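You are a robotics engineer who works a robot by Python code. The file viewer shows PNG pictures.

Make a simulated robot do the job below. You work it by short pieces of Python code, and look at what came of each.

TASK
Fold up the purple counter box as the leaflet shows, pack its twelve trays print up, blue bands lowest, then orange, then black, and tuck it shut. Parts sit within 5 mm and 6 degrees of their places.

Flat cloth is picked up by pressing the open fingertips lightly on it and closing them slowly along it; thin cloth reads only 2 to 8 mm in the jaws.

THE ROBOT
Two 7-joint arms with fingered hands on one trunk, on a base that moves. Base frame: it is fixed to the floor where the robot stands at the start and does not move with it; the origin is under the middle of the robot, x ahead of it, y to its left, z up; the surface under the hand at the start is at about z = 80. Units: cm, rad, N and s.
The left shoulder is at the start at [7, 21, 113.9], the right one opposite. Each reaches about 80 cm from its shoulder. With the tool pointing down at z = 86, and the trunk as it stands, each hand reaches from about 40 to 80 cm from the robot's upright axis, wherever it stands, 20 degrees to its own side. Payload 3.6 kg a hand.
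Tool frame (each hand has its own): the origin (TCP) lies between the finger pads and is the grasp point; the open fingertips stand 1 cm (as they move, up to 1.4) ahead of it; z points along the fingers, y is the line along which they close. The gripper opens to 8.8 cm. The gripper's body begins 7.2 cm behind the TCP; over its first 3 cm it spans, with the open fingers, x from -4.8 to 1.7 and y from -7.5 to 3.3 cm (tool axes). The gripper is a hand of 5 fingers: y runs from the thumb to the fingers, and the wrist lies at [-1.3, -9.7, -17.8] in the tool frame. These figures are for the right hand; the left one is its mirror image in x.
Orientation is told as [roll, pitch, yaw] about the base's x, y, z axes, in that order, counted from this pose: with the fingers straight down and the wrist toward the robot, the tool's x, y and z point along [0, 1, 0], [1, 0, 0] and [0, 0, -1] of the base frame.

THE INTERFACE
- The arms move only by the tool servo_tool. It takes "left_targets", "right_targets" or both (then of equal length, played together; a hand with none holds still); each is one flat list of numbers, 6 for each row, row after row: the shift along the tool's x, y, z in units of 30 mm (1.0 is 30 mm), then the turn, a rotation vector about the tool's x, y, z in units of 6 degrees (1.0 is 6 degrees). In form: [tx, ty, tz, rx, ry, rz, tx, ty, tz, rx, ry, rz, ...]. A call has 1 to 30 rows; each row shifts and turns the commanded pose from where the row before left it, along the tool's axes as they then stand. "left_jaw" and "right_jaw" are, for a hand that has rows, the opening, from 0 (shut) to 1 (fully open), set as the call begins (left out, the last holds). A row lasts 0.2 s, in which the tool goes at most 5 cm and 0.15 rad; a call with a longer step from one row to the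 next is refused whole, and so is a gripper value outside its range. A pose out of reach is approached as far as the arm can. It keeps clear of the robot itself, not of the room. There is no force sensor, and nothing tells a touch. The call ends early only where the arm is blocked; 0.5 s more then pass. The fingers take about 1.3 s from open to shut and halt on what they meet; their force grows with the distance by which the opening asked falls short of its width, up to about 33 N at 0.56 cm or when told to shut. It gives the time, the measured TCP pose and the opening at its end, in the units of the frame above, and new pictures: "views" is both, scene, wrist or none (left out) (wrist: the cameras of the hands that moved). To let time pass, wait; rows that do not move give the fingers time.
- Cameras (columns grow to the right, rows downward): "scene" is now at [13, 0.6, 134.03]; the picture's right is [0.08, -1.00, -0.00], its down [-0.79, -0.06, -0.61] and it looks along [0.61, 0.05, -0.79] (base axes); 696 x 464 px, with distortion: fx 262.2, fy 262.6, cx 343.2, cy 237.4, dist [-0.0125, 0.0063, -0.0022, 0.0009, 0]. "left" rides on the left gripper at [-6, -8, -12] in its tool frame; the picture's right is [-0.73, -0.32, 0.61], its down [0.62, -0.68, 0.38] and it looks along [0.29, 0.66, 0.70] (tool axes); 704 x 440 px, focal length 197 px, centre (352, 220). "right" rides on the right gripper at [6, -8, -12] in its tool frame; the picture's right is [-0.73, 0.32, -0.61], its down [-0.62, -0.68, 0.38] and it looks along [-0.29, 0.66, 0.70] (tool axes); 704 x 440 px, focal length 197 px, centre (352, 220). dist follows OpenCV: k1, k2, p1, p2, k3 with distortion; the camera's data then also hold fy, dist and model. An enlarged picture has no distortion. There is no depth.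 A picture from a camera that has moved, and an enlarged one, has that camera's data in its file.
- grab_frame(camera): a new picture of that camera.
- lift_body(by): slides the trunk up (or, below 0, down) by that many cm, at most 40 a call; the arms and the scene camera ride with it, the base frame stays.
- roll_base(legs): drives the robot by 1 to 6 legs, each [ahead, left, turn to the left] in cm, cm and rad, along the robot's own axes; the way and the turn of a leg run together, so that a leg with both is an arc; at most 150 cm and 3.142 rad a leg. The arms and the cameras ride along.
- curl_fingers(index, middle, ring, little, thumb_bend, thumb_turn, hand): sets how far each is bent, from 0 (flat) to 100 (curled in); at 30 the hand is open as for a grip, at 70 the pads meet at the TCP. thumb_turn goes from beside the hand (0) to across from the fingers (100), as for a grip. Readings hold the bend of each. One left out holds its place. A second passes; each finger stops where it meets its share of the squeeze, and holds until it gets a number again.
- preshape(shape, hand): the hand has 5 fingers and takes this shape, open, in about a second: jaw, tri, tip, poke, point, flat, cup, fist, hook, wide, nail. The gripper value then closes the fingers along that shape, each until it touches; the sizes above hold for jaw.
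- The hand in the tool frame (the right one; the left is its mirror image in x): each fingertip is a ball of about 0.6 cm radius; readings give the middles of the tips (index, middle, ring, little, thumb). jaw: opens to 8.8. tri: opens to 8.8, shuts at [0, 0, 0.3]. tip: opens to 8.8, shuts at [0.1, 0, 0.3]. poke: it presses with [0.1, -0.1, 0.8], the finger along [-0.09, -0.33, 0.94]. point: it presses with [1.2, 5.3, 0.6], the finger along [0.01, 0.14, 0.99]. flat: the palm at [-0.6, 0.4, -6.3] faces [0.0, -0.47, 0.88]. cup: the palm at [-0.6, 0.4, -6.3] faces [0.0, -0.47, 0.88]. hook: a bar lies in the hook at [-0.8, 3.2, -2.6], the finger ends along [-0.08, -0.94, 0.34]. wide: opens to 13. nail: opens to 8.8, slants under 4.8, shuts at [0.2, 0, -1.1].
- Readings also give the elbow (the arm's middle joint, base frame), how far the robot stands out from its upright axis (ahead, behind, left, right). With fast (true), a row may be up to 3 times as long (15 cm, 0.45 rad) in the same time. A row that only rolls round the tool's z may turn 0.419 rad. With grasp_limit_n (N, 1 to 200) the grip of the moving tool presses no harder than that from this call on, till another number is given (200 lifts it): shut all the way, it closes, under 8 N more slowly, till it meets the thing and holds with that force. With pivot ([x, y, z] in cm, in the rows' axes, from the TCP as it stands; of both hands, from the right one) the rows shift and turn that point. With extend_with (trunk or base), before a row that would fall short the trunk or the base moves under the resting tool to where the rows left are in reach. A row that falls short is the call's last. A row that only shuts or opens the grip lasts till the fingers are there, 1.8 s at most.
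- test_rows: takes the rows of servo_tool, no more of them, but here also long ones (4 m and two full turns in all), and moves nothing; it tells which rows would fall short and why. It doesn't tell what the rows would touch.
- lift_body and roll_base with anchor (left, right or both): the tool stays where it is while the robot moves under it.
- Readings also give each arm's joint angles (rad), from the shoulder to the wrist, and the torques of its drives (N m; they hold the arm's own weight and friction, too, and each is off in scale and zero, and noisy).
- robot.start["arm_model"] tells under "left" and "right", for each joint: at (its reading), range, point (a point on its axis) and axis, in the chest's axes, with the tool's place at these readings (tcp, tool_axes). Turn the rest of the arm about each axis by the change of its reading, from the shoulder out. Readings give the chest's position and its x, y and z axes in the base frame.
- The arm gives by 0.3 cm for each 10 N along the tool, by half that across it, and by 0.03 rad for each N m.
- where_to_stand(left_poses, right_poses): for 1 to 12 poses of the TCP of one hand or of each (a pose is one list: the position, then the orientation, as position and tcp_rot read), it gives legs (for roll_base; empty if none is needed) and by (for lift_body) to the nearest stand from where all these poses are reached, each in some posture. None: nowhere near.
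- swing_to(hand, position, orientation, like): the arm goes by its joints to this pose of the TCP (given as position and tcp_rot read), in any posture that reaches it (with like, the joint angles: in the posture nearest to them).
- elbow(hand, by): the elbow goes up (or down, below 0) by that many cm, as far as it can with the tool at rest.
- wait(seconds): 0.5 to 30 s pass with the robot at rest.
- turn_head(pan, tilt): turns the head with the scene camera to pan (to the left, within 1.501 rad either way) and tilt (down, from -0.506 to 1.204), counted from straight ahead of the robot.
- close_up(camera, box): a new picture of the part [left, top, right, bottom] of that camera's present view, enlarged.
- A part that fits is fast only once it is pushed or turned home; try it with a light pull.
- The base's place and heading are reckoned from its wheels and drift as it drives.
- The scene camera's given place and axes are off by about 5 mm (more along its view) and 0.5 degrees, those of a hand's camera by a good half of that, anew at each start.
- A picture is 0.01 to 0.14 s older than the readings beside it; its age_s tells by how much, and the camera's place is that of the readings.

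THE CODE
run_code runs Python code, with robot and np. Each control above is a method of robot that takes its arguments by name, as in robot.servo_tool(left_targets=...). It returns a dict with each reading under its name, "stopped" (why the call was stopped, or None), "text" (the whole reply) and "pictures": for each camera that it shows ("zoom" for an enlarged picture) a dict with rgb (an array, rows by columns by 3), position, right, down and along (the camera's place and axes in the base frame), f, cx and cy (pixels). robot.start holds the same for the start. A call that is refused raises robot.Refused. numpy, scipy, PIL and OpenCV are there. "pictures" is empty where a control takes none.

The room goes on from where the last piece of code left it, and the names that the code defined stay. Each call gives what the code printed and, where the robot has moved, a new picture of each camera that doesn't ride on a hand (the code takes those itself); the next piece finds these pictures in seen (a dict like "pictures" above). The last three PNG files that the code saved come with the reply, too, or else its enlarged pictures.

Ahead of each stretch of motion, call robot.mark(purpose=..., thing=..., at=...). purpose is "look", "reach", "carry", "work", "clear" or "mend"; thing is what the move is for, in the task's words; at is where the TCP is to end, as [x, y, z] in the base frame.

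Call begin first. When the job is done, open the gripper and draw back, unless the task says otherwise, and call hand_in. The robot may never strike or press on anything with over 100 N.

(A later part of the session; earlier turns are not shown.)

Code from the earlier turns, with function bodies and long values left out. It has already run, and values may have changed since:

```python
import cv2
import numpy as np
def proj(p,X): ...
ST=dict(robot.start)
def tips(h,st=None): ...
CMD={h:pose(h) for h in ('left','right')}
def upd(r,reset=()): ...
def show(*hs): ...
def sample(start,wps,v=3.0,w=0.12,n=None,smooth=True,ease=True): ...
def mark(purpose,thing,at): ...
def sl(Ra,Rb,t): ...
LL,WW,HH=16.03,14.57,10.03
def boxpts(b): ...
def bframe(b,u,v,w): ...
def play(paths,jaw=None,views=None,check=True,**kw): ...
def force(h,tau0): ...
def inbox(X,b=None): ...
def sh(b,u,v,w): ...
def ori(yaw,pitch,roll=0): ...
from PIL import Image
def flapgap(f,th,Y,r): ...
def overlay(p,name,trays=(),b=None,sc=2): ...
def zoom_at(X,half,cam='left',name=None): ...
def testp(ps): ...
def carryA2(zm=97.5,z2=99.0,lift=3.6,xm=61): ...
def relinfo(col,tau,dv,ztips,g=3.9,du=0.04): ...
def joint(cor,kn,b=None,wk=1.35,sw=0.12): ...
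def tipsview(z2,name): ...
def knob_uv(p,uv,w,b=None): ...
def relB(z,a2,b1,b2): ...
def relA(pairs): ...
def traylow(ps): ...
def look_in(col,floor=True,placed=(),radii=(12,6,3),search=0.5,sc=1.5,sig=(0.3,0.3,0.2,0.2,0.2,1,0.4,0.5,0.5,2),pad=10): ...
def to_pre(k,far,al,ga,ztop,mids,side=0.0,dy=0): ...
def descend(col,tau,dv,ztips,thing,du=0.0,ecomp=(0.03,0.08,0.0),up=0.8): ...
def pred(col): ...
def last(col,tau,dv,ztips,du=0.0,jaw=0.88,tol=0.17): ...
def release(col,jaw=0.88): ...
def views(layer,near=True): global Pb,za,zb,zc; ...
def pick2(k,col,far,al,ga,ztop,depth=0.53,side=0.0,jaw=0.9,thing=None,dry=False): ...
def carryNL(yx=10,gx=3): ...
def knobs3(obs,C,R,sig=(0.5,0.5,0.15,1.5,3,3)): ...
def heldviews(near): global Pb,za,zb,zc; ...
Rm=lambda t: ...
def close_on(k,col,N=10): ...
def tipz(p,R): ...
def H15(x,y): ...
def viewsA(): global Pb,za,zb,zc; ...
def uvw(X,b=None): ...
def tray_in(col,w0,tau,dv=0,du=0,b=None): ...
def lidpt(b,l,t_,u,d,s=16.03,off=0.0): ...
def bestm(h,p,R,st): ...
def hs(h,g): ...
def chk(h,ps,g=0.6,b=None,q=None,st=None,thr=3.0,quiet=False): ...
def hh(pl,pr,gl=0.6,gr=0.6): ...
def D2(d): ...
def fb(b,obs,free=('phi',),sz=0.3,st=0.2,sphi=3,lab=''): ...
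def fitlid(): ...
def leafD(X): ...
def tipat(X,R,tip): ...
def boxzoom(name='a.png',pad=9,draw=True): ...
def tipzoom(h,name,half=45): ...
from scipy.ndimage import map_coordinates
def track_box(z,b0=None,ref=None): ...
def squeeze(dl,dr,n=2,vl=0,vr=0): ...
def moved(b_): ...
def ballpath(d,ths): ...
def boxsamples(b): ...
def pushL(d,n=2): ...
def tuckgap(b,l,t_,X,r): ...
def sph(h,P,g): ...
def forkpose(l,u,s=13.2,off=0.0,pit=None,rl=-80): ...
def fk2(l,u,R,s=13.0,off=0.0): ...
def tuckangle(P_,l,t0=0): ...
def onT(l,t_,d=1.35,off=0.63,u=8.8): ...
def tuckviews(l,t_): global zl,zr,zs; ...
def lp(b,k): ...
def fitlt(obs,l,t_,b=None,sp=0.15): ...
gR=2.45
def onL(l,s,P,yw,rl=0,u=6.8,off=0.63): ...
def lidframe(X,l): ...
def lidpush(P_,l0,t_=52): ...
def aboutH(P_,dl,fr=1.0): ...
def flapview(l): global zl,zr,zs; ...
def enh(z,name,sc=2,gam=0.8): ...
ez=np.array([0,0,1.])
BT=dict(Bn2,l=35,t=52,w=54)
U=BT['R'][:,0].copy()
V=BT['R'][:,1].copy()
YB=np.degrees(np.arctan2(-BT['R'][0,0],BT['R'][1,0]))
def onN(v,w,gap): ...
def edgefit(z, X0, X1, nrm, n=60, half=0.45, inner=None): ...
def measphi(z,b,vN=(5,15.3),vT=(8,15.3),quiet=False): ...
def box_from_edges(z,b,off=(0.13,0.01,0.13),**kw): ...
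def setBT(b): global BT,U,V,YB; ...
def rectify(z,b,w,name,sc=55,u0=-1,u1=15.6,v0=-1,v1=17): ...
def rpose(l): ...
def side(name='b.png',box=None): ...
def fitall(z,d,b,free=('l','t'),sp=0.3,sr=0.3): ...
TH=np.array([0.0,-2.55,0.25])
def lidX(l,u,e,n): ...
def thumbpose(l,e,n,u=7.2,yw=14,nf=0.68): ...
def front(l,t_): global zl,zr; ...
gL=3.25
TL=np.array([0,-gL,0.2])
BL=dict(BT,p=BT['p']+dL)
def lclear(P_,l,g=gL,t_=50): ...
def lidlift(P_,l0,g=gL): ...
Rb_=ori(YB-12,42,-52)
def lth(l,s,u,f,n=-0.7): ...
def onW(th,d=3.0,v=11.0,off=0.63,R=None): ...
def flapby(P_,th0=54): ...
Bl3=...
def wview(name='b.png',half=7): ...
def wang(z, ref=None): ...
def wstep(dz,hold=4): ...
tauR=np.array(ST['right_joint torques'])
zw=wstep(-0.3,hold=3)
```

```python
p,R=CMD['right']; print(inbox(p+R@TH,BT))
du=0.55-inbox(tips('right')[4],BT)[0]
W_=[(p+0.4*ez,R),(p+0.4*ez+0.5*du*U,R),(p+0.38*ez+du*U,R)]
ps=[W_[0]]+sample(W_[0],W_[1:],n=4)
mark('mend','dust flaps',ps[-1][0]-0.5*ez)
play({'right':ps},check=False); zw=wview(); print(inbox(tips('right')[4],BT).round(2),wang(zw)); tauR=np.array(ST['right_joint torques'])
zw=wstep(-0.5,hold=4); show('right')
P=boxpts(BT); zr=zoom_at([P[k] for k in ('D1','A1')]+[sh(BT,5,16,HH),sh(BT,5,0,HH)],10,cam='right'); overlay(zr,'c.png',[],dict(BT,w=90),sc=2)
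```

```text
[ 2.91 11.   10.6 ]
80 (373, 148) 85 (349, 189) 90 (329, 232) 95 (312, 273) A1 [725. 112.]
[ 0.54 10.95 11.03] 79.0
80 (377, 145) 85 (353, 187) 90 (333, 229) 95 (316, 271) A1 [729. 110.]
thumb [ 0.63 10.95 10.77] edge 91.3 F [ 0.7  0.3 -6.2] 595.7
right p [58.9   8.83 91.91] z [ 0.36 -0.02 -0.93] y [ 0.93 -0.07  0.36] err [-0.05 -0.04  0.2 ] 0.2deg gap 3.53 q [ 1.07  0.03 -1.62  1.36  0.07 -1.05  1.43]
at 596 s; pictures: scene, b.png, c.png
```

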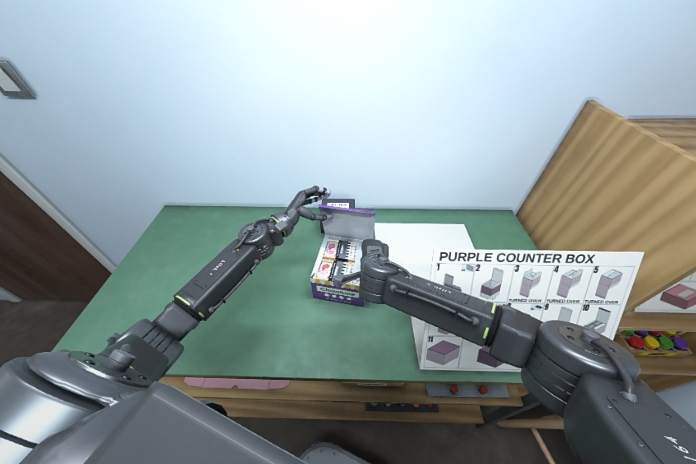

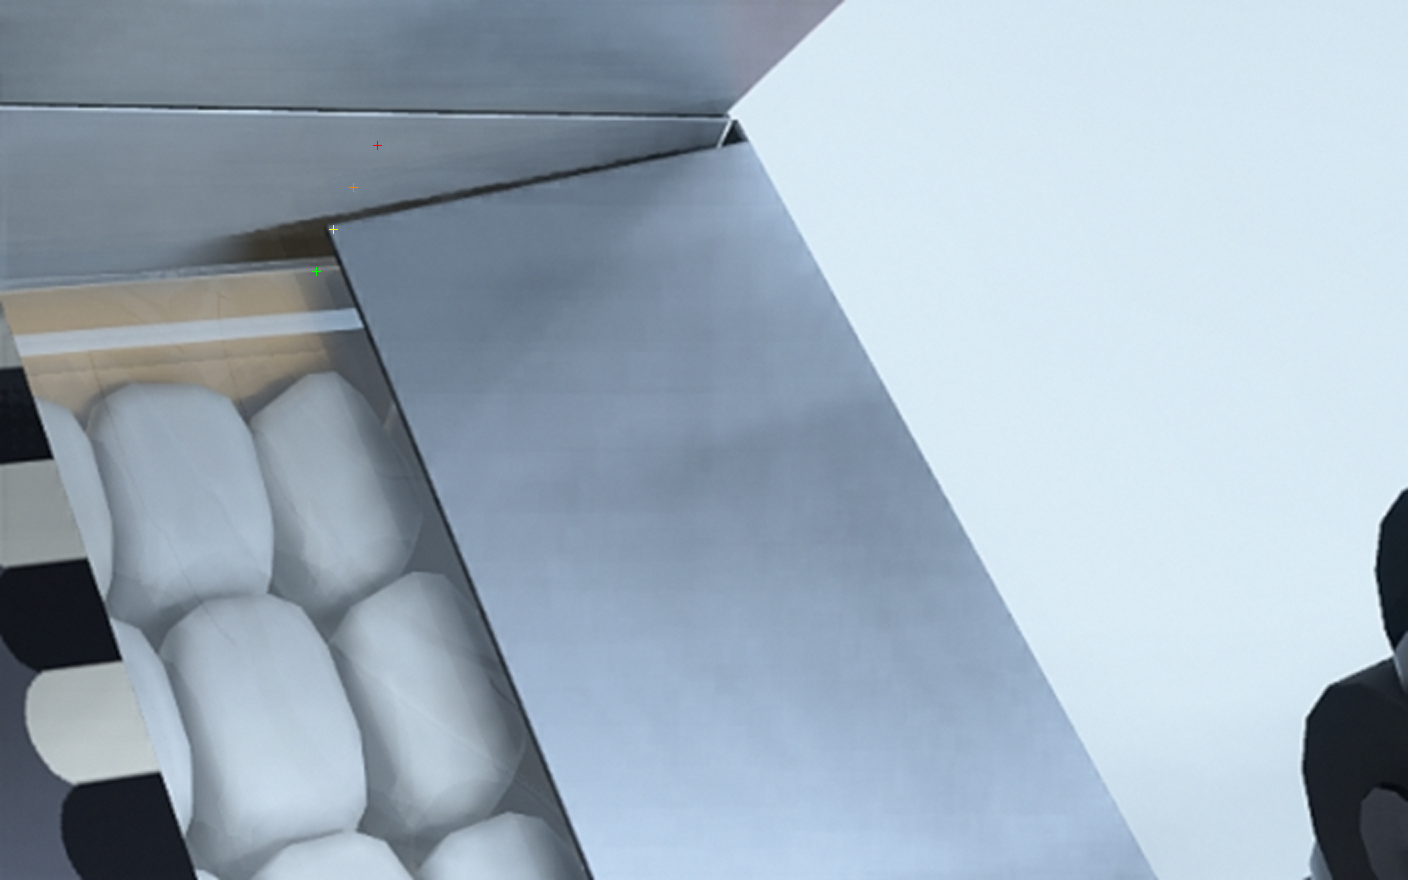

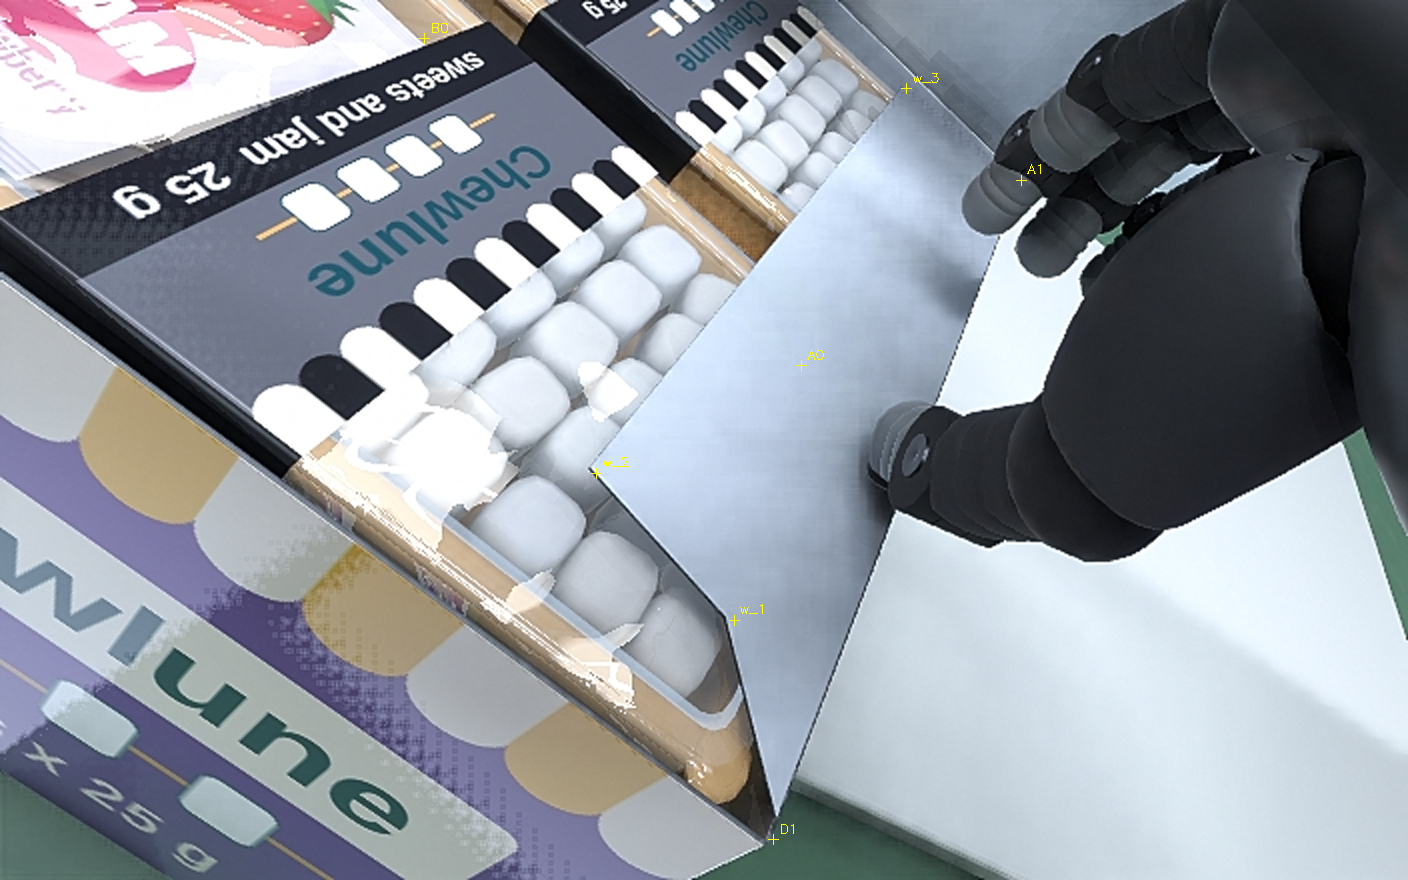

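```python
zw=wstep(-0.22,hold=9)
zw=wstep(+0.95,hold=2)
```

```text
80 (377, 144) 85 (353, 186) 90 (332, 228) 95 (316, 270) A1 [729. 109.]
thumb [ 0.6  10.93 10.78] edge 91.3 F [ -1.4  -0.4 -11.7] 598.1
80 (368, 149) 85 (344, 191) 90 (323, 233) 95 (307, 275) A1 [721. 113.]
thumb [ 0.35 11.37 10.86] edge 83.0 F [ 1.7  1.1 -1.5] 599.3
at 600 s; pictures: scene, b.png
```

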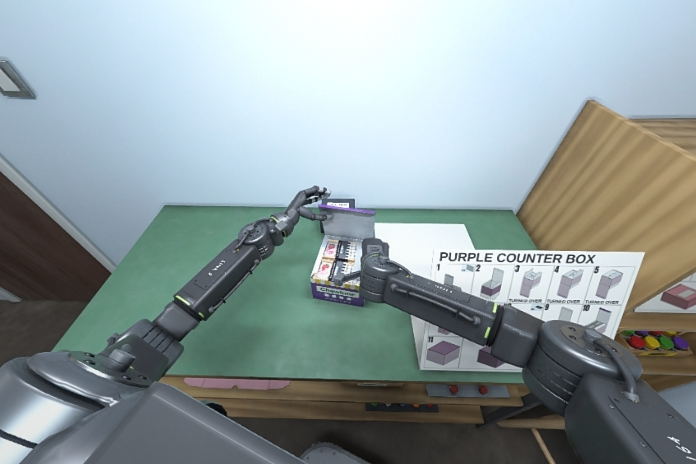

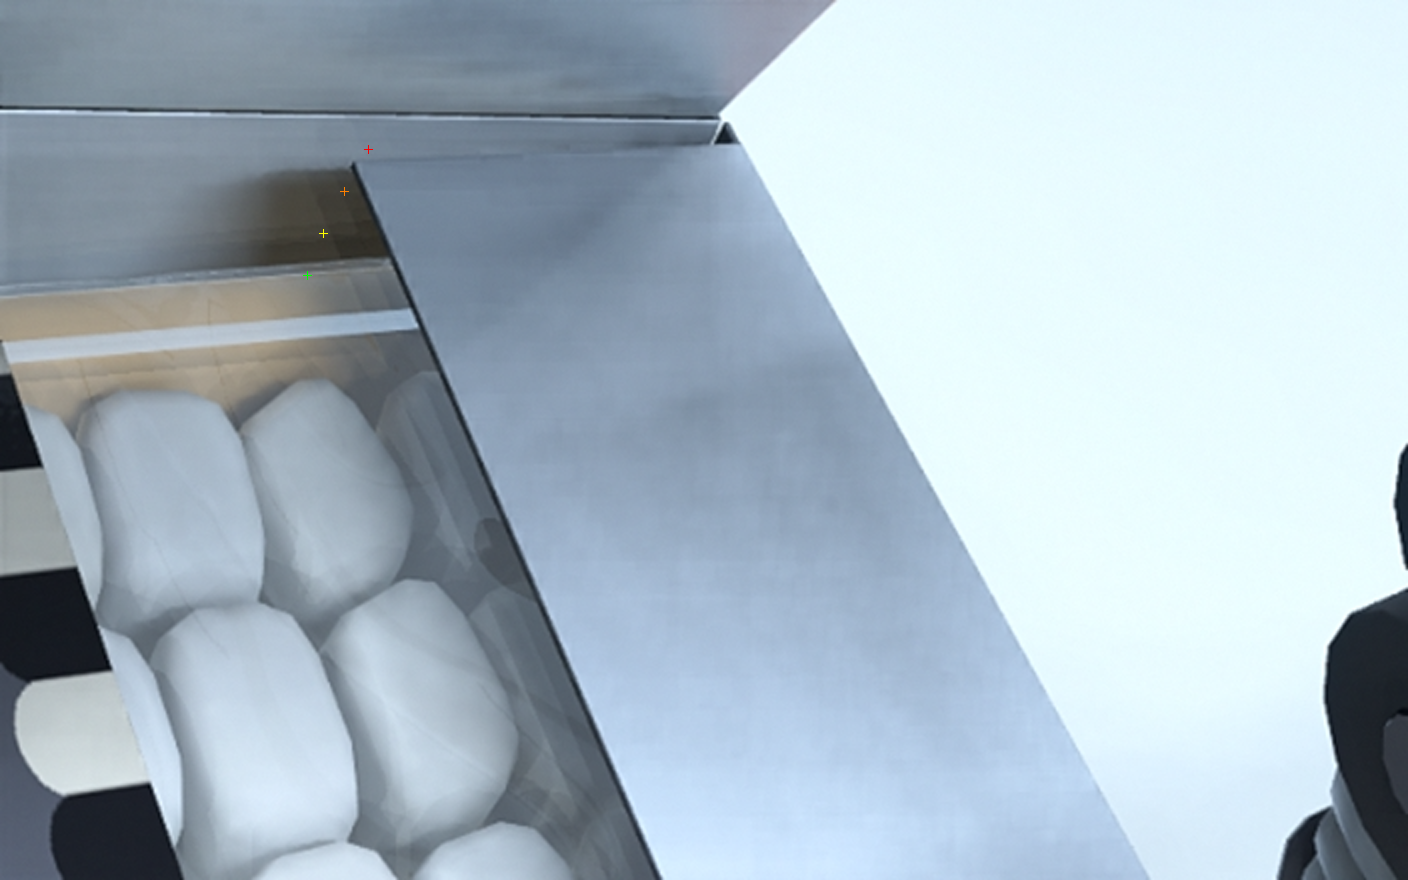

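```python
print(ST['right_fingertips'],ST['right_bend']); show()
def lidfing(P_,l0,g=gL):
    X,r,Nm=sph('left',P_,g); Y=inbox(X,BL); f=np.array([n[:2] not in ('th','ca','wr','cu','pa') for n in Nm])
    for l in np.arange(l0,95,0.25):
        g1,i,n1=flapgap('l',l,Y[f],r[f])
        if g1>-0.01: return l,np.array(Nm)[f][i],round(float(Y[f][i][0]),1)
arc=[lth(30,12.0,11.3,0.9),lth(45,12.2,11.4,0.6),lth(60,12.4,11.8,0.3),lth(72,12.6,12.3,0.05),tipat(bframe(BL,12.7,12.8,11.45),Rb_,TL)]
pl_=sample(CMD['left'],arc,v=1.9); l=16.5
for p_ in pl_:
    l,nm,u_=lidfing(p_,l); print(l,nm,u_,lclear(p_,l))
print('prop at',lidlift(pl_[-1],85),lclear(pl_[-1],77.5))
chk('left',pl_,gL,thr=-9); print(testp(pl_))
```

```text
[[0.48, 2.41, 0.36], [-0.89, 2.34, 0.37], [-2.27, 2.5, 0.15], [-3.51, 2.61, -0.99], [0.03, -3.04, 0.32]] [53.0, 53.0, 53.0, 54.0, 49.0, 100.0]
left p [ 68.78  19.06 103.18] z [ 0.22 -0.94 -0.24] y [0.89 0.1  0.44] err [0.09 0.18 0.12] 0.2deg gap 5.13 q [ 0.18  0.68 -0.17  1.56 -0.8   0.25  2.55]
right p [58.97  8.68 92.33] z [ 0.36 -0.03 -0.93] y [ 0.93 -0.07  0.36] err [ 0.02 -0.19 -0.11] 0.1deg gap 3.97 q [ 1.07  0.03 -1.62  1.38  0.08 -1.06  1.42]
16.5 idxP+ 17.7 {'th': (0.72, -1.3, 2.9), 'fing': (3.13, 2.5, 3.3), 'lit': (4.19, 4.6, 6.5), 'palm': (3.05, 0.2, 3.2), 'box': 10.48}
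16.5 idxP+ 17.0 {'th': (2.43, -3.1, 4.1), 'fing': (2.07, 1.6, 2.3), 'lit': (2.63, 3.0, 6.0), 'palm': (3.17, -1.4, 3.3), 'box': 9.74}
16.5 idx+ 14.6 {'th': (4.13, -4.7, 5.4), 'fing': (0.69, 1.4, 1.2), 'lit': (1.2, 1.6, 5.4), 'palm': (3.65, -2.8, 3.5), 'box': 8.8}
20.5 idx 11.8 {'th': (5.01, -5.6, 5.9), 'fing': (-0.01, 0.6, 0.9), 'lit': (0.46, 0.9, 5.3), 'palm': (3.63, -3.2, 3.4), 'box': 7.7}
28.25 idx 11.5 {'th': (5.17, -5.8, 5.5), 'fing': (0.0, 0.6, 1.1), 'lit': (0.33, 0.9, 5.6), 'palm': (3.05, -2.4, 3.0), 'box': 6.36}
36.5 idx 11.3 {'th': (4.94, -5.8, 4.9), 'fing': (0.04, 0.6, 1.3), 'lit': (0.27, 0.9, 5.9), 'palm': (2.53, -1.5, 2.7), 'box': 4.86}
45.0 mid 11.8 {'th': (4.44, -5.2, 4.5), 'fing': (0.01, 0.6, 1.7), 'lit': (0.19, 0.8, 6.2), 'palm': (2.18, -0.6, 2.5), 'box': 3.25}
55.25 ring 12.8 {'th': (3.73, -4.2, 3.9), 'fing': (0.02, 0.6, 2.6), 'lit': (0.15, 0.7, 6.8), 'palm': (2.3, 0.5, 2.7), 'box': 1.59}
60.25 ring 13.0 {'th': (3.39, -3.7, 3.7), 'fing': (0.02, 0.6, 3.1), 'lit': (0.14, 0.7, 7.2), 'palm': (2.56, 1.1, 3.0), 'box': 0.83}
prop at 77.0 {'th': (-0.07, -0.8, 1.5), 'fing': (2.37, 3.0, 6.6), 'lit': (2.29, 2.9, 8.6), 'palm': (5.15, 4.2, 5.4), 'box': 0.83}
left 9 {} arm: m 0.47 clr 8.1 err 0.0 [-0.01  0.56  0.02  1.46 -0.85  0.78  2.02] [ 25.  48. 100.]
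every row is in reach
at 600 s; pictures: scene
```

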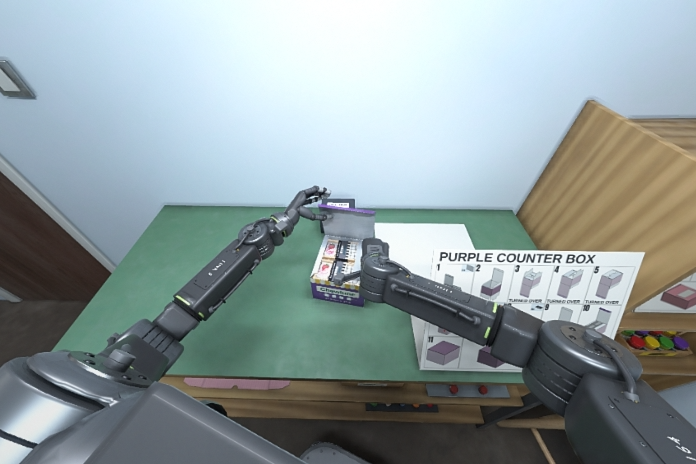

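```python
p2,R2=CMD['right']
for P_,u_,yw in ((22,2.5,6),(30,2.5,6),(36,2.5,6),(30,1.0,2),(36,1,0)):
    Hv=onL(63,19.8,P_,yw,0,u_)
    pr_=sample(CMD['right'],[(p2+2.0*ez-0.3*U+0.5*V,R2),(0.5*(p2+Hv[0])+1.5*ez,sl(R2,Hv[1],0.6)),Hv],v=2.2)
    back=sample(Hv,[onL(61,16.6,P_-4,yw,0,u_,off=1.3),onL(62,15.0,P_-9,6,0,2.2),onL(70,14.8,15,6,0,2.0),onL(76.5,14.6,11,6,0,2.0)],v=1.8)
    o=chk('right',pr_+back,gR,b=dict(BT,l=16),thr=1.5); print(P_,u_,[round(x['q'][5],2) for x in o][::2],[round(x['E'][2]) for x in o][::3])
    X,r,Nm=sph('right',Hv,gR); Y=inbox(X,BT); print('  radius',(np.hypot(Y[:,1],Y[:,2]-HH)-r).min().round(1),[lidpush(p_,61)[::3] for p_ in back])
```

```text
right 14 {'w': (1.05, 'th', 0)} arm: m 0.04 clr 6.3 err 0.0 [ 1.58 -0.13 -2.12  1.61  0.6  -1.12  1.93] [ 30. -11. 125.]
22 2.5 [np.float64(-1.07), np.float64(-1.22), np.float64(-1.36), np.float64(-1.35), np.float64(-1.33), np.float64(-1.16), np.float64(-1.14)] [112, 112, 127, 127, 125]
  radius 19.2 [(np.float64(61.0), 4.6), (np.float64(61.0), 2.9), (np.float64(61.0), 1.46), (np.float64(66.0), 1.05), (np.float64(73.0), 1.15), (np.float64(76.5), 1.29)]
right 14 {'w': (1.04, 'th', 0)} arm: m 0.03 clr 6.3 err 0.0 [ 0.58 -0.09 -1.07  1.61 -0.14 -1.39  0.84] [ 18.  -7. 101.]
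30 2.5 [np.float64(-1.07), np.float64(-1.21), np.float64(-1.36), np.float64(-1.33), np.float64(-1.34), np.float64(-1.32), np.float64(-1.38)] [112, 111, 100, 101, 101]
  radius 19.2 [(np.float64(61.0), 4.29), (np.float64(61.0), 2.63), (np.float64(61.0), 1.34), (np.float64(66.0), 0.97), (np.float64(73.25), 1.17), (np.float64(76.5), 1.29)]
right 15 {'w': (1.03, 'th', 0)} arm: m 0.04 clr 6.3 err 0.0 [ 0.52 -0.13 -1.01  1.61 -0.19 -1.38  0.77] [ 17.  -6. 101.]
36 2.5 [np.float64(-1.07), np.float64(-1.21), np.float64(-1.35), np.float64(-1.33), np.float64(-1.34), np.float64(-1.3), np.float64(-1.37), np.float64(-1.38)] [112, 111, 101, 102, 103]
  radius 19.2 [(np.float64(61.0), 4.07), (np.float64(61.0), 2.49), (np.float64(61.0), 1.33), (np.float64(63.75), 1.03), (np.float64(67.5), 0.99), (np.float64(73.5), 1.18), (np.float64(76.5), 1.29)]
right 14 {'w': (1.02, 'th', 0)} arm: m 0.02 clr 6.3 err 0.0 [ 0.56 -0.1  -1.06  1.61 -0.16 -1.38  0.82] [ 18.  -7. 101.]
30 1.0 [np.float64(-1.07), np.float64(-1.23), np.float64(-1.33), np.float64(-1.37), np.float64(-1.38), np.float64(-1.34), np.float64(-1.38)] [112, 111, 99, 100, 101]
  radius 19.2 [(np.float64(61.0), 4.23), (np.float64(61.0), 2.51), (np.float64(61.0), 1.31), (np.float64(65.5), 1.0), (np.float64(73.0), 1.17), (np.float64(76.5), 1.29)]
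right 15 {'w': (1.0, 'th', 0)} arm: m 0.02 clr 6.3 err 0.0 [ 0.59 -0.09 -1.09  1.61 -0.13 -1.39  0.86] [ 18.  -7. 102.]
36 1 [np.float64(-1.07), np.float64(-1.24), np.float64(-1.31), np.float64(-1.35), np.float64(-1.36), np.float64(-1.3), np.float64(-1.34), np.float64(-1.39)] [112, 111, 99, 100, 101]
  radius 19.2 [(np.float64(61.0), 3.97), (np.float64(61.0), 2.32), (np.float64(61.0), 1.26), (np.float64(63.25), 1.07), (np.float64(67.0), 1.01), (np.float64(73.25), 1.17), (np.float64(76.5), 1.29)]
at 600 s; pictures: none, as the robot has not moved
```

```python
arc=[lth(30,11.2,11.3,0.9),lth(45,11.3,11.4,0.6),lth(60,11.8,11.8,0.3),lth(72,12.5,12.3,0.05),tipat(bframe(BL,12.7,12.8,11.45),Rb_,TL)]
pl_=sample(CMD['left'],arc,v=1.9); l=16.5
for p_ in pl_:
    l,nm,u_=lidfing(p_,l); c=lclear(p_,l); print(l,nm,u_,c['fing'],c['lit'],c['box'])
for u_,yw,rl in ((-4.6,6,0),(-4.2,12,0),(-3.6,12,6)):
    Hv=onL(61,14.6,17,yw,rl,u_,off=1.6)
    pr_=sample(CMD['right'],[(p2+1.8*ez-0.9*U,R2),(0.5*(p2+Hv[0])-0.8*U,sl(R2,Hv[1],0.6)),Hv],v=2.0)
    back=sample(Hv,[onL(61,14.7,16,8,0,1.0,off=1.5),onL(63,14.8,15,6,0,2.0),onL(70,14.8,14,6,0,2.0),onL(76.5,14.6,11,6,0,2.0)],v=1.8)
    o=chk('right',pr_+back,gR,b=dict(BT,l=16),thr=6); print(u_,[round(float(x['q'][5]),2) for x in o][::2],[round(float(x['c']),1) for x in o][::2])
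    X,r,Nm=sph('right',Hv,gR); Y=inbox(X,BT); m=np.hypot(Y[:,1],Y[:,2]-HH)-r<18; print('  max u in the sweep',(Y[m,0]+r[m]).max().round(1),[lidpush(p_,61)[:4] for p_ in back])
```

```text
16.5 idxP+ 17.7 (3.19, 2.6, 3.4) (4.28, 4.7, 6.7) 10.25
16.5 idxP+ 17.0 (2.22, 1.8, 2.6) (2.86, 3.3, 6.6) 9.16
16.5 idx+ 14.6 (1.02, 1.8, 1.8) (1.51, 1.9, 6.2) 8.1
19.0 idx 11.8 (-0.01, 0.6, 1.4) (0.54, 1.0, 6.0) 7.03
27.25 idx 11.5 (0.0, 0.6, 1.5) (0.4, 1.0, 6.2) 5.81
36.0 idx 11.3 (0.03, 0.6, 1.7) (0.31, 0.9, 6.3) 4.49
45.0 mid 11.8 (0.01, 0.6, 1.8) (0.2, 0.8, 6.4) 3.12
55.25 ring 12.8 (0.01, 0.6, 2.6) (0.14, 0.7, 6.9) 1.57
60.25 ring 13.0 (0.02, 0.6, 3.1) (0.14, 0.7, 7.2) 0.83
right 14 {'T': (1.54, 'th', 0), 'Fw': (3.72, 'th', 13), 'w': (0.99, 'th', 0), 'l': (3.01, 'mid+', 0), 'leaf': (3.48, 'palm', 6)} arm: m 0.04 clr 6.0 err 0.0 [ 1.08  0.03 -1.6   1.61  0.26 -1.35  1.4 ] [ 25. -14. 112.]
-4.6 [-1.06, -1.15, -1.25, -1.32, -1.32, -1.36, -1.36] [6.0, 6.7, 8.7, 10.4, 10.7, 11.7, 11.6]
  max u in the sweep -2.0 [(np.float64(61.0), np.str_('idx'), 2.27, 3.22), (np.float64(61.0), np.str_('idx'), 1.15, 1.61), (np.float64(61.0), np.str_('idx'), 0.95, 0.59), (np.float64(61.0), np.str_('idx'), 0.41, 0.72), (np.float64(66.0), np.str_('mid'), 0.03, 1.02), (np.float64(73.25), np.str_('mid'), 0.04, 1.2), (np.float64(76.5), np.str_('mid'), 0.0, 1.29)]
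right 14 {'T': (1.53, 'th', 0), 'Fw': (3.72, 'th', 13), 'w': (0.99, 'th', 0), 'l': (3.01, 'mid+', 0), 'leaf': (3.29, 'palm', 6)} arm: m 0.04 clr 6.0 err 0.0 [ 1.09  0.03 -1.61  1.61  0.26 -1.35  1.41] [ 26. -14. 112.]
-4.2 [-1.06, -1.11, -1.16, -1.21, -1.26, -1.36, -1.36] [6.0, 6.5, 8.1, 9.7, 10.4, 11.7, 11.6]
  max u in the sweep -1.7 [(np.float64(61.0), np.str_('idx'), 1.97, 3.3), (np.float64(61.0), np.str_('idx'), 1.06, 1.64), (np.float64(61.0), np.str_('idx'), 0.93, 0.58), (np.float64(61.0), np.str_('idx'), 0.37, 0.75), (np.float64(66.0), np.str_('mid'), -0.0, 1.04), (np.float64(73.25), np.str_('mid'), 0.03, 1.2), (np.float64(76.5), np.str_('mid'), 0.0, 1.29)]
right 14 {'T': (1.51, 'th', 0), 'Fw': (3.72, 'th', 13), 'w': (0.98, 'th', 0), 'l': (3.02, 'mid+', 0), 'leaf': (2.96, 'palm', 6)} arm: m 0.04 clr 5.9 err 0.0 [ 1.09  0.03 -1.61  1.61  0.27 -1.35  1.41] [ 26. -14. 112.]
-3.6 [-1.06, -1.07, -1.08, -1.11, -1.22, -1.36, -1.36] [6.0, 6.2, 7.4, 9.0, 10.2, 11.8, 11.6]
  max u in the sweep -1.5 [(np.float64(61.0), np.str_('idx'), 1.64, 2.83), (np.float64(61.0), np.str_('idx'), 1.08, 1.34), (np.float64(61.0), np.str_('idx'), 0.93, 0.46), (np.float64(61.0), np.str_('idx'), 0.18, 0.87), (np.float64(66.75), np.str_('mid'), 0.05, 1.03), (np.float64(73.5), np.str_('mid'), 0.05, 1.21), (np.float64(76.5), np.str_('mid'), 0.0, 1.29)]
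at 600 s; pictures: none, as the robot has not moved
```

```python
Hv=onL(61,15.0,17,12,0,-3.9,off=1.6)
pr_=sample(CMD['right'],[(p2+1.8*ez-0.9*U,R2),(0.5*(p2+Hv[0])-0.8*U,sl(R2,Hv[1],0.6)),Hv],v=2.0)
pl2=[CMD['left']]*2+pl_
n=len(pl2); pr2=pr_+[pr_[-1]]*(n-len(pr_)); ls=[]; l=16.5
for p_ in pl2: l=lidfing(p_,l)[0]; ls.append(l)
chk('right',pr2,gR,b=[dict(BT,l=l+4) for l in ls],thr=5); c_=hh(pl2,pr2,gL,gR); print(c_,len(pr_),ls)
assert c_[0]>3
mark('work','lid',pl2[-1][0])
r=play({'left':pl2,'right':pr2}); show(); print(ST['right_fingertips'],ST['right_bend'])
BT['l']=61
p=robot.grab_frame(camera='left')['pictures']['left']; Image.fromarray(cv2.resize(np.asarray(p['rgb']).astype(np.uint8),None,fx=2,fy=2,interpolation=cv2.INTER_CUBIC)).save('b.png')
zr=zoom_at([lp(BT,k) for k in ('l_2','d','l_1','e','C1','D1')],10,cam='right'); overlay(zr,'c.png',[],None,sc=2)
print({k:(proj(zr,lp(BT,k))[0]*2).round(0).tolist() for k in ('l_2','l_1','b','c','d','e','g','C1','D1','C0','D0')})
```

```text
right 11 {'T': (1.54, 'th', 0), 'Fw': (4.77, 'th+', 0), 'w': (1.01, 'th', 0), 'l': (1.84, 'idx+', 8), 'leaf': (3.7, 'palm', 10)} arm: m 0.19 clr 6.0 err 0.0 [ 1.17  0.27 -1.58  1.82  0.26 -1.23  1.33] [ 23. -21. 114.]
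(9.5, 'th', 'idxP+', 0) 7 [np.float64(16.5), np.float64(16.5), np.float64(16.5), np.float64(16.5), np.float64(16.5), np.float64(19.0), np.float64(27.25), np.float64(36.0), np.float64(45.0), np.float64(55.25), np.float64(60.25)]
left p [59.33 20.71 93.94] z [ 0.06 -0.89 -0.45] y [ 0.68 -0.3   0.67] err [-0.18 -0.12  0.09] 0.3deg gap 5.13 q [-0.03  0.57  0.02  1.48 -0.85  0.77  2.03]
right p [51.91  5.72 98.41] z [ 0.29 -0.   -0.96] y [0.96 0.   0.29] err [-0.07 -0.11  0.03] 0.2deg gap 3.57 q [ 1.16  0.27 -1.57  1.84  0.26 -1.24  1.32]
[[0.48, 2.41, 0.36], [-0.89, 2.34, 0.37], [-2.27, 2.5, 0.15], [-3.51, 2.61, -0.99], [0.01, -2.61, 0.31]] [53.0, 53.0, 53.0, 54.0, 54.0, 100.0]
{'l_2': [526.0, 41.0], 'l_1': [1086.0, 616.0], 'b': [449.0, 59.0], 'c': [433.0, 76.0], 'd': [446.0, 106.0], 'e': [977.0, 636.0], 'g': [1034.0, 649.0], 'C1': [324.0, 357.0], 'D1': [847.0, 844.0], 'C0': [276.0, 627.0], 'D0': [692.0, 990.0]}
at 603 s; pictures: scene, b.png, c.png
```

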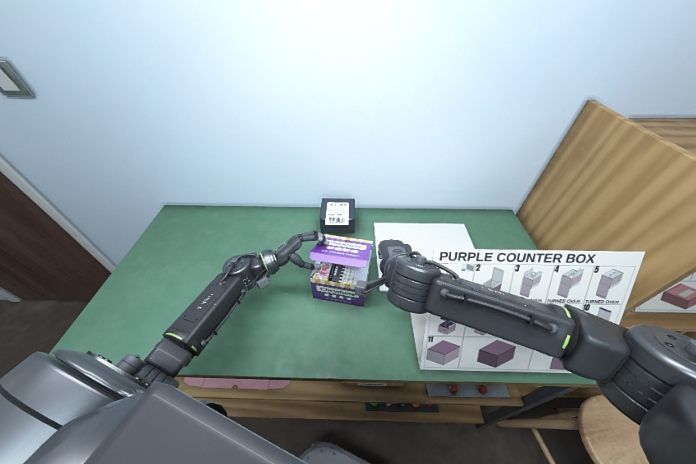

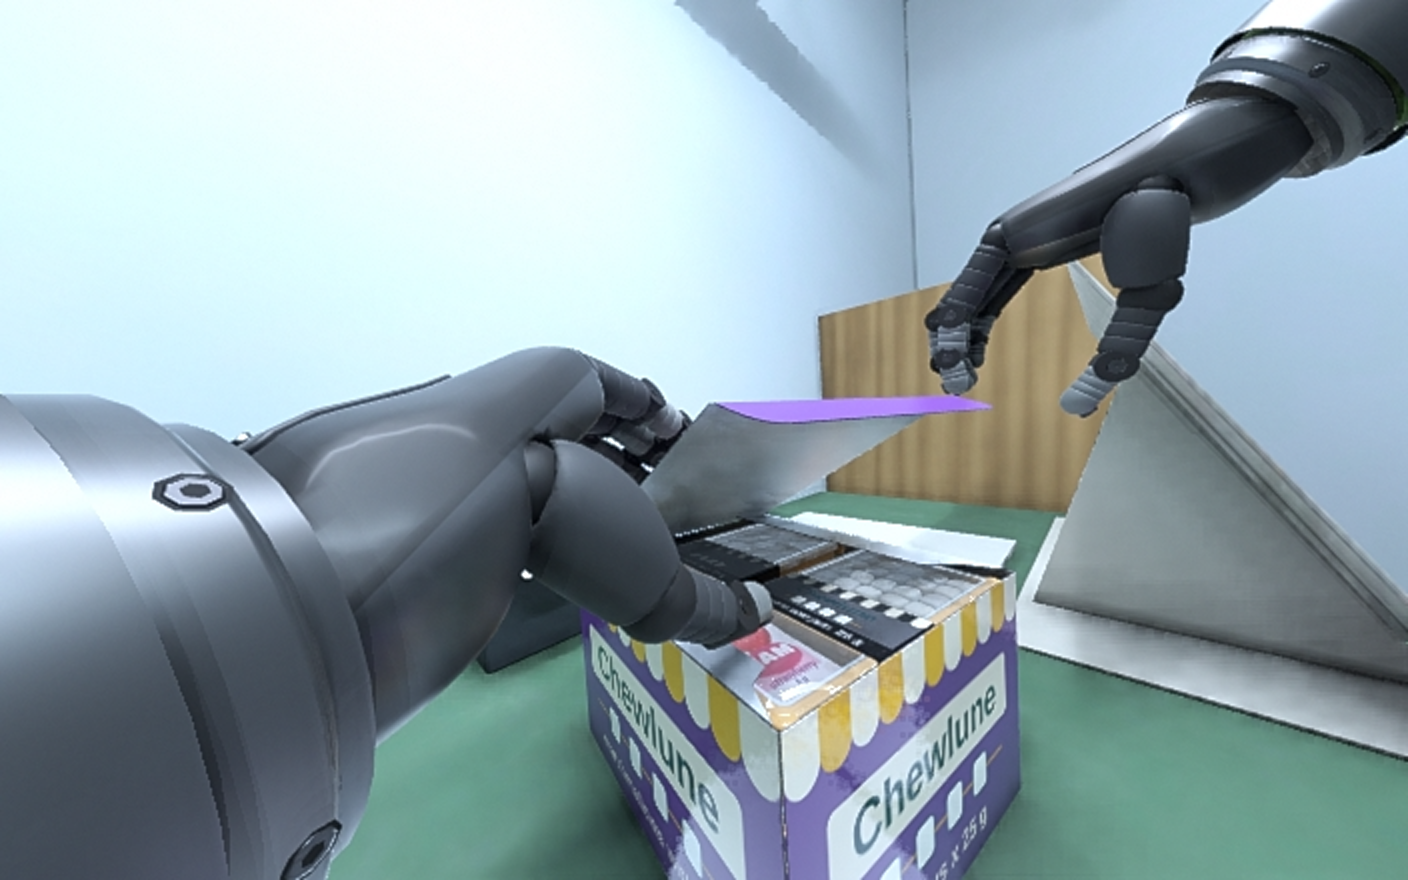

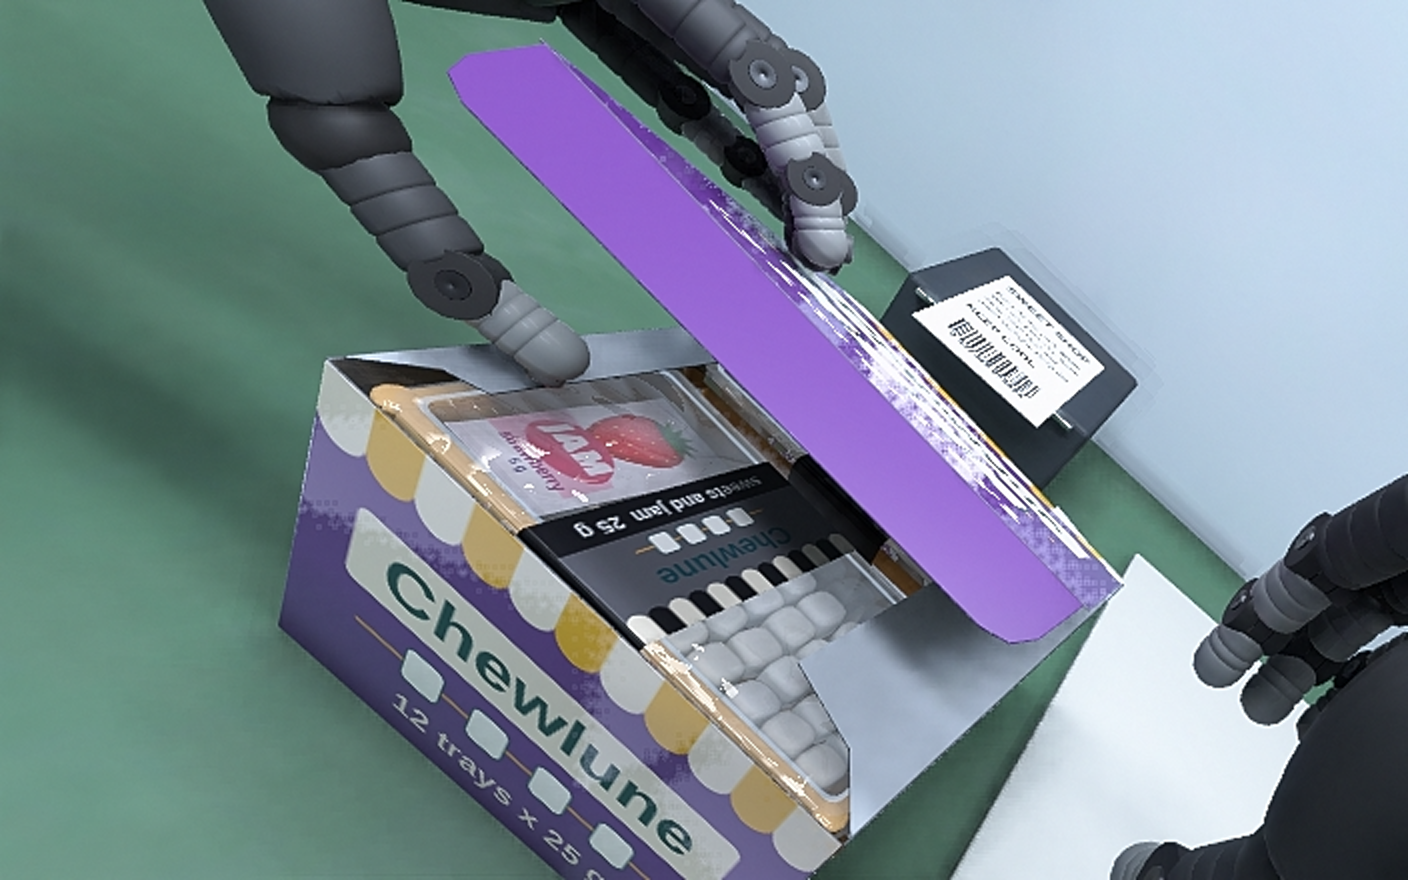

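```python
P=boxpts(dict(BL,w=75))
zl=zoom_at([P[k] for k in ('A1','D1','w_2','w_3','C1')],10,cam='left'); overlay(zl,'b.png',[],None,sc=2)
for th in (54,70,80,90): print(th,{k:(proj(zl,lp(dict(BL,w=th),k))[0]*2).round(0).tolist() for k in ('w_1','w_2','w_3','A1','D1','C1')})
zs1=boxzoom(draw=False); overlay(zs1,'a.png',[],None,sc=2)
Br=fitall(zr,{'C1':(328,358),'C0':(278,624),'D1':(843,846),'l_2':(541,40),'l_1':(1089,607),'b':(466,56),'c':(447,73),'d':(462,105),'e':(977,625),'f':(1007,642),'g':(1039,639),'w_2':(796,660),'w_1':(849,748),'n_2':(477,388)},dict(BT,w=75),free=('l','t','w'))
```

```text
54 {'w_1': [998.0, 193.0], 'w_2': [891.0, 113.0], 'w_3': [249.0, 5.0], 'A1': [340.0, 79.0], 'D1': [1182.0, 266.0], 'C1': [374.0, 814.0]}
70 {'w_1': [992.0, 224.0], 'w_2': [874.0, 197.0], 'w_3': [233.0, 54.0], 'A1': [340.0, 79.0], 'D1': [1182.0, 266.0], 'C1': [374.0, 814.0]}
80 {'w_1': [990.0, 244.0], 'w_2': [869.0, 251.0], 'w_3': [228.0, 87.0], 'A1': [340.0, 79.0], 'D1': [1182.0, 266.0], 'C1': [374.0, 814.0]}
90 {'w_1': [990.0, 264.0], 'w_2': [869.0, 306.0], 'w_3': [228.0, 120.0], 'A1': [340.0, 79.0], 'D1': [1182.0, 266.0], 'C1': [374.0, 814.0]}
shift uvw [ 0.15 -0.13 -0.19] rot [ 0.15  0.11 -0.23] {'l': '60.1+-0.2', 't': '52.3+-1.7', 'w': '78.8+-1.7'} {'C1': [-1.0, -1.0], 'C0': [-0.0, -0.0], 'D1': [-2.0, -5.0], 'l_2': [-2.0, -2.0], 'l_1': [-1.0, -0.0], 'b': [-1.0, 1.0], 'c': [3.0, 1.0], 'd': [-0.0, -2.0], 'e': [2.0, 1.0], 'f': [3.0, -0.0], 'g': [-3.0, -0.0], 'w_2': [1.0, 2.0], 'w_1': [0.0, 1.0], 'n_2': [12.0, 4.0]}
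at 603 s; pictures: b.png, a.png
```

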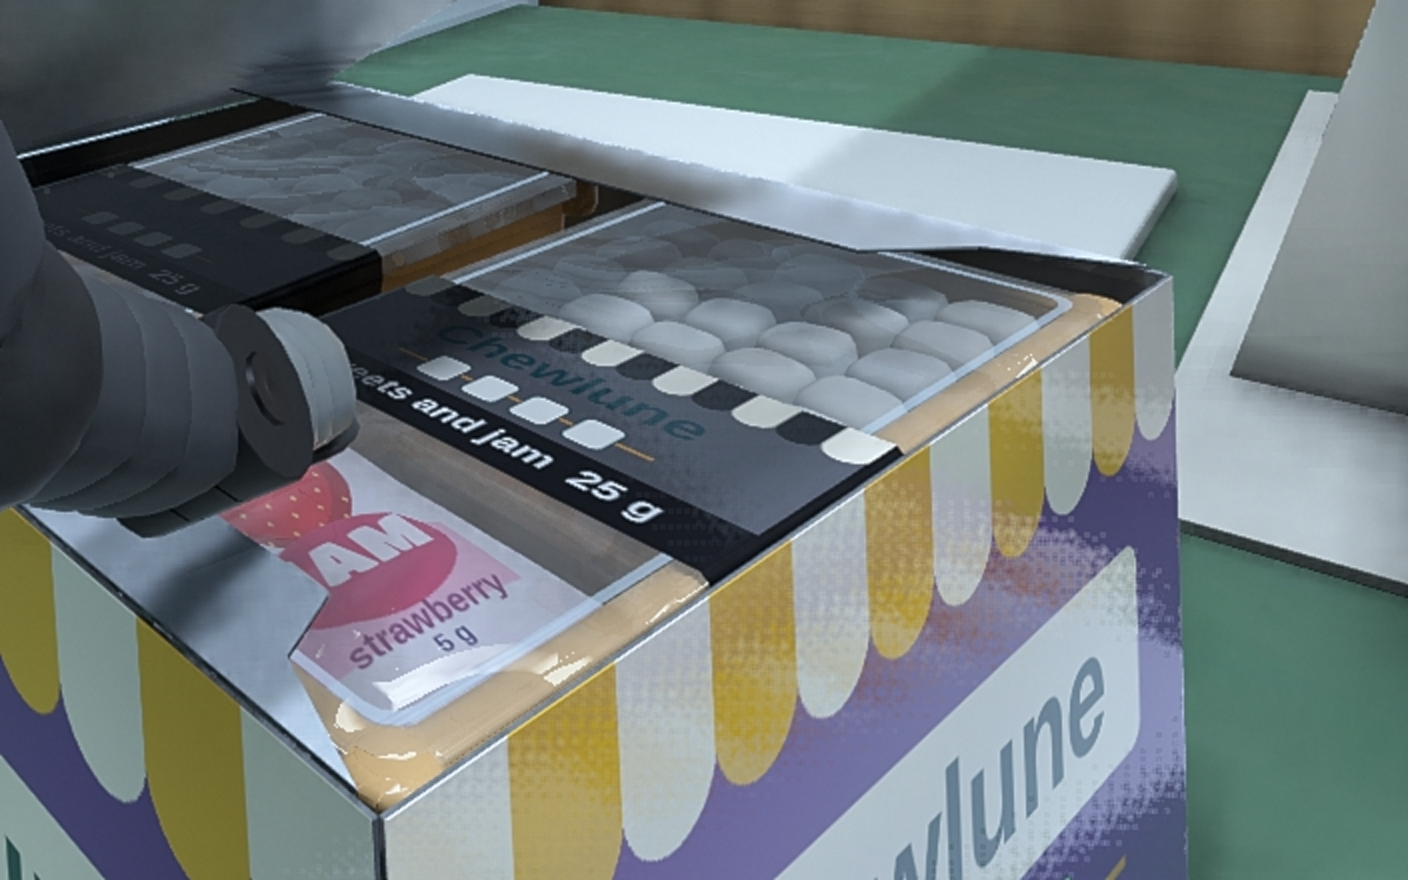

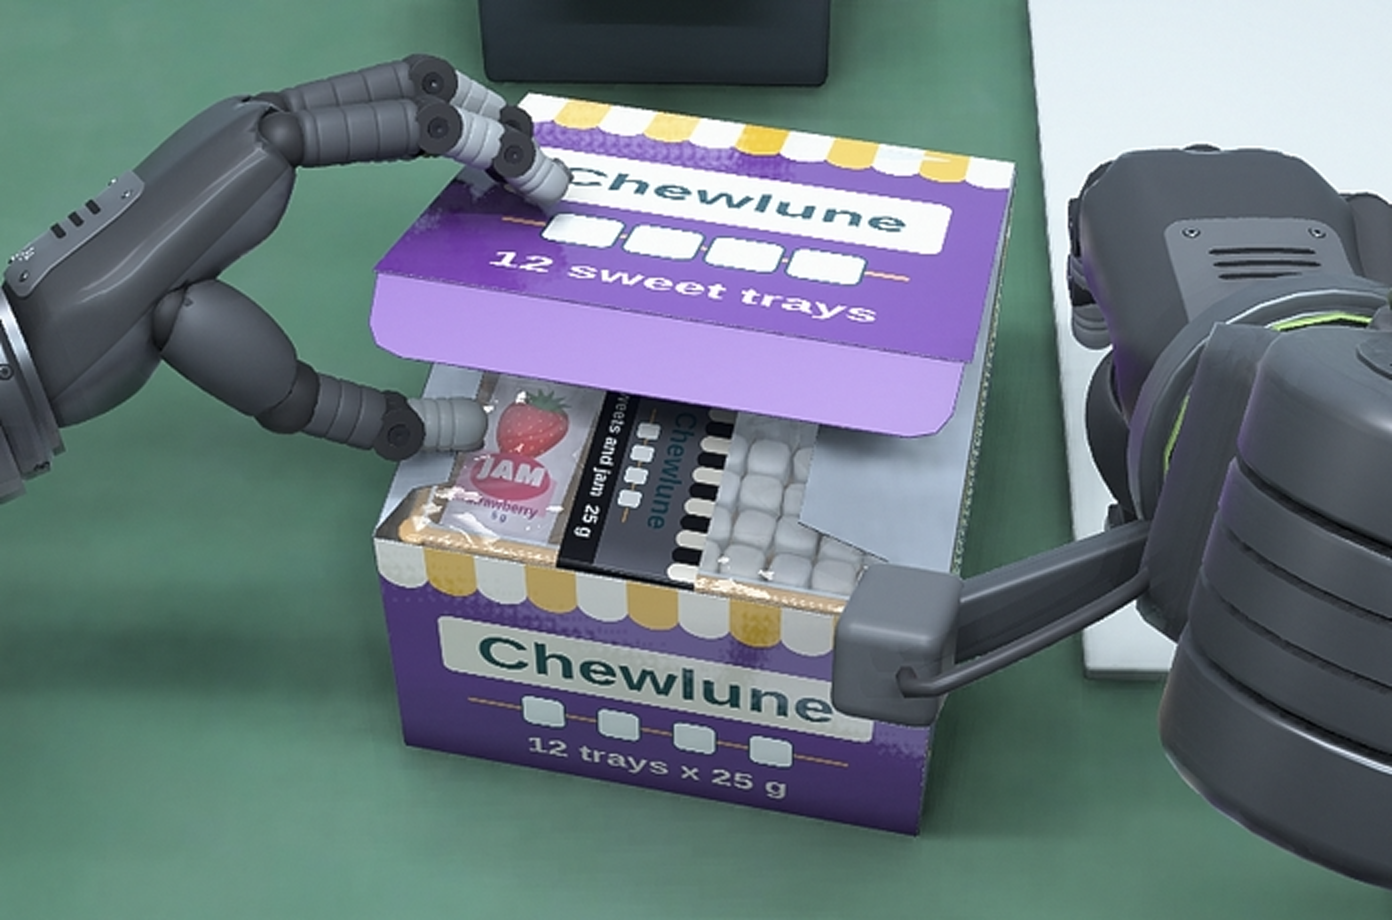

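```python
BT['w']=80; BL['w']=80; BT['t']=52
arc=[lth(70,12.5,12.4,0.05),lth(58,12.3,12.1,0.25),lth(44,12.1,11.8,0.5),lth(28,12.0,11.5,0.8),lth(8,12.0,11.3,1.0)]
pl_=sample(CMD['left'],arc,v=2.1); l=60.1; ls=[]
for p_ in pl_: l=min(l,lidlift(p_,l)); ls.append(l)
print(ls,[lclear(p_,l)['fing'][0] for p_,l in zip(pl_,ls)]); chk('left',pl_,gL,thr=-9); print(testp(pl_))
IX=np.array([0.48,2.41,0.36])
for yw,P_ in ((-3,0.5),(0,1)):
    RC=ori(YB+yw,P_,0); PC=tipat(sh(BT,0.13+0.75,5.8,HH+0.66),RC,IX); print([inbox(PC[0]+RC@f,BT).round(2) for f in np.array(ST['right_fingertips'])])
    p2,R2=CMD['right']
    pr_=sample(CMD['right'],[(PC[0]+4.0*ez+2.2*V-1.6*U,sl(R2,RC,0.7)),(PC[0]+1.6*ez,RC),(PC[0]+0.15*ez,RC)],v=2.0,w=0.09)
    o=chk('right',pr_,gR,b=dict(BT,l=9,w=90),thr=6); print(len(pr_),[round(float(x['q'][5]),2) for x in o],[round(float(x['c']),1) for x in o])
    print(hh([pl_[-1]]*len(pr_),pr_,gL,gR))
```

```text
[60.1, 60.1, np.float64(56.35), np.float64(48.6), np.float64(40.1), np.float64(30.85), np.float64(21.6), np.float64(12.350000000000001), np.float64(8.350000000000001)] [1.0, 2.81, 4.0, 4.53, 4.72, 4.2, 3.74, 3.38, 3.23]
left 9 {} arm: m 0.42 clr 8.3 err 0.0 [ 0.24  0.67 -0.19  1.49 -0.83  0.28  2.58] [ 32.  47. 103.]
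every row is in reach
[array([ 0.89,  5.8 , 10.69]), array([-0.48,  5.94, 10.68]), array([-1.86,  5.86, 10.9 ]), array([-3.11,  5.82, 12.04]), array([ 0.68, 10.84, 10.7 ])]
right 7 {'T': (0.38, 'mid', 6), 'Fw': (4.76, 'th+', 6), 'Kw': (5.01, 'idx+', 6), 'w': (0.29, 'idx', 6), 'l': (2.69, 'idx+', 5), 'leaf': (3.93, 'palm', 0)} arm: m 0.15 clr 5.0 err 0.0 [ 1.13 -0.14 -1.51  1.06  0.52 -1.18  1.23] [ 28.  -9. 113.]
7 [-1.24, -1.25, -1.26, -1.25, -1.23, -1.2, -1.18] [9.5, 8.2, 7.1, 6.3, 5.6, 5.2, 5.0]
(7.7, 'cam', 'cam', 5)
[array([ 0.89,  5.8 , 10.69]), array([-0.48,  5.87, 10.68]), array([-1.86,  5.71, 10.9 ]), array([-3.1 ,  5.62, 12.04]), array([ 0.42, 10.82, 10.65])]
right 7 {'T': (0.35, 'th', 6), 'Fw': (4.76, 'th+', 6), 'Kw': (5.03, 'mid+', 6), 'w': (0.27, 'th', 6), 'l': (2.73, 'idx+', 5), 'leaf': (3.89, 'palm', 0)} arm: m 0.18 clr 4.6 err 0.0 [ 1.14 -0.12 -1.53  1.08  0.53 -1.15  1.19] [ 28. -10. 113.]
7 [-1.24, -1.24, -1.23, -1.22, -1.19, -1.17, -1.15] [9.4, 8.1, 6.9, 6.0, 5.4, 4.8, 4.6]
(8.4, 'cam', 'cam', 5)
at 603 s; pictures: scene
```

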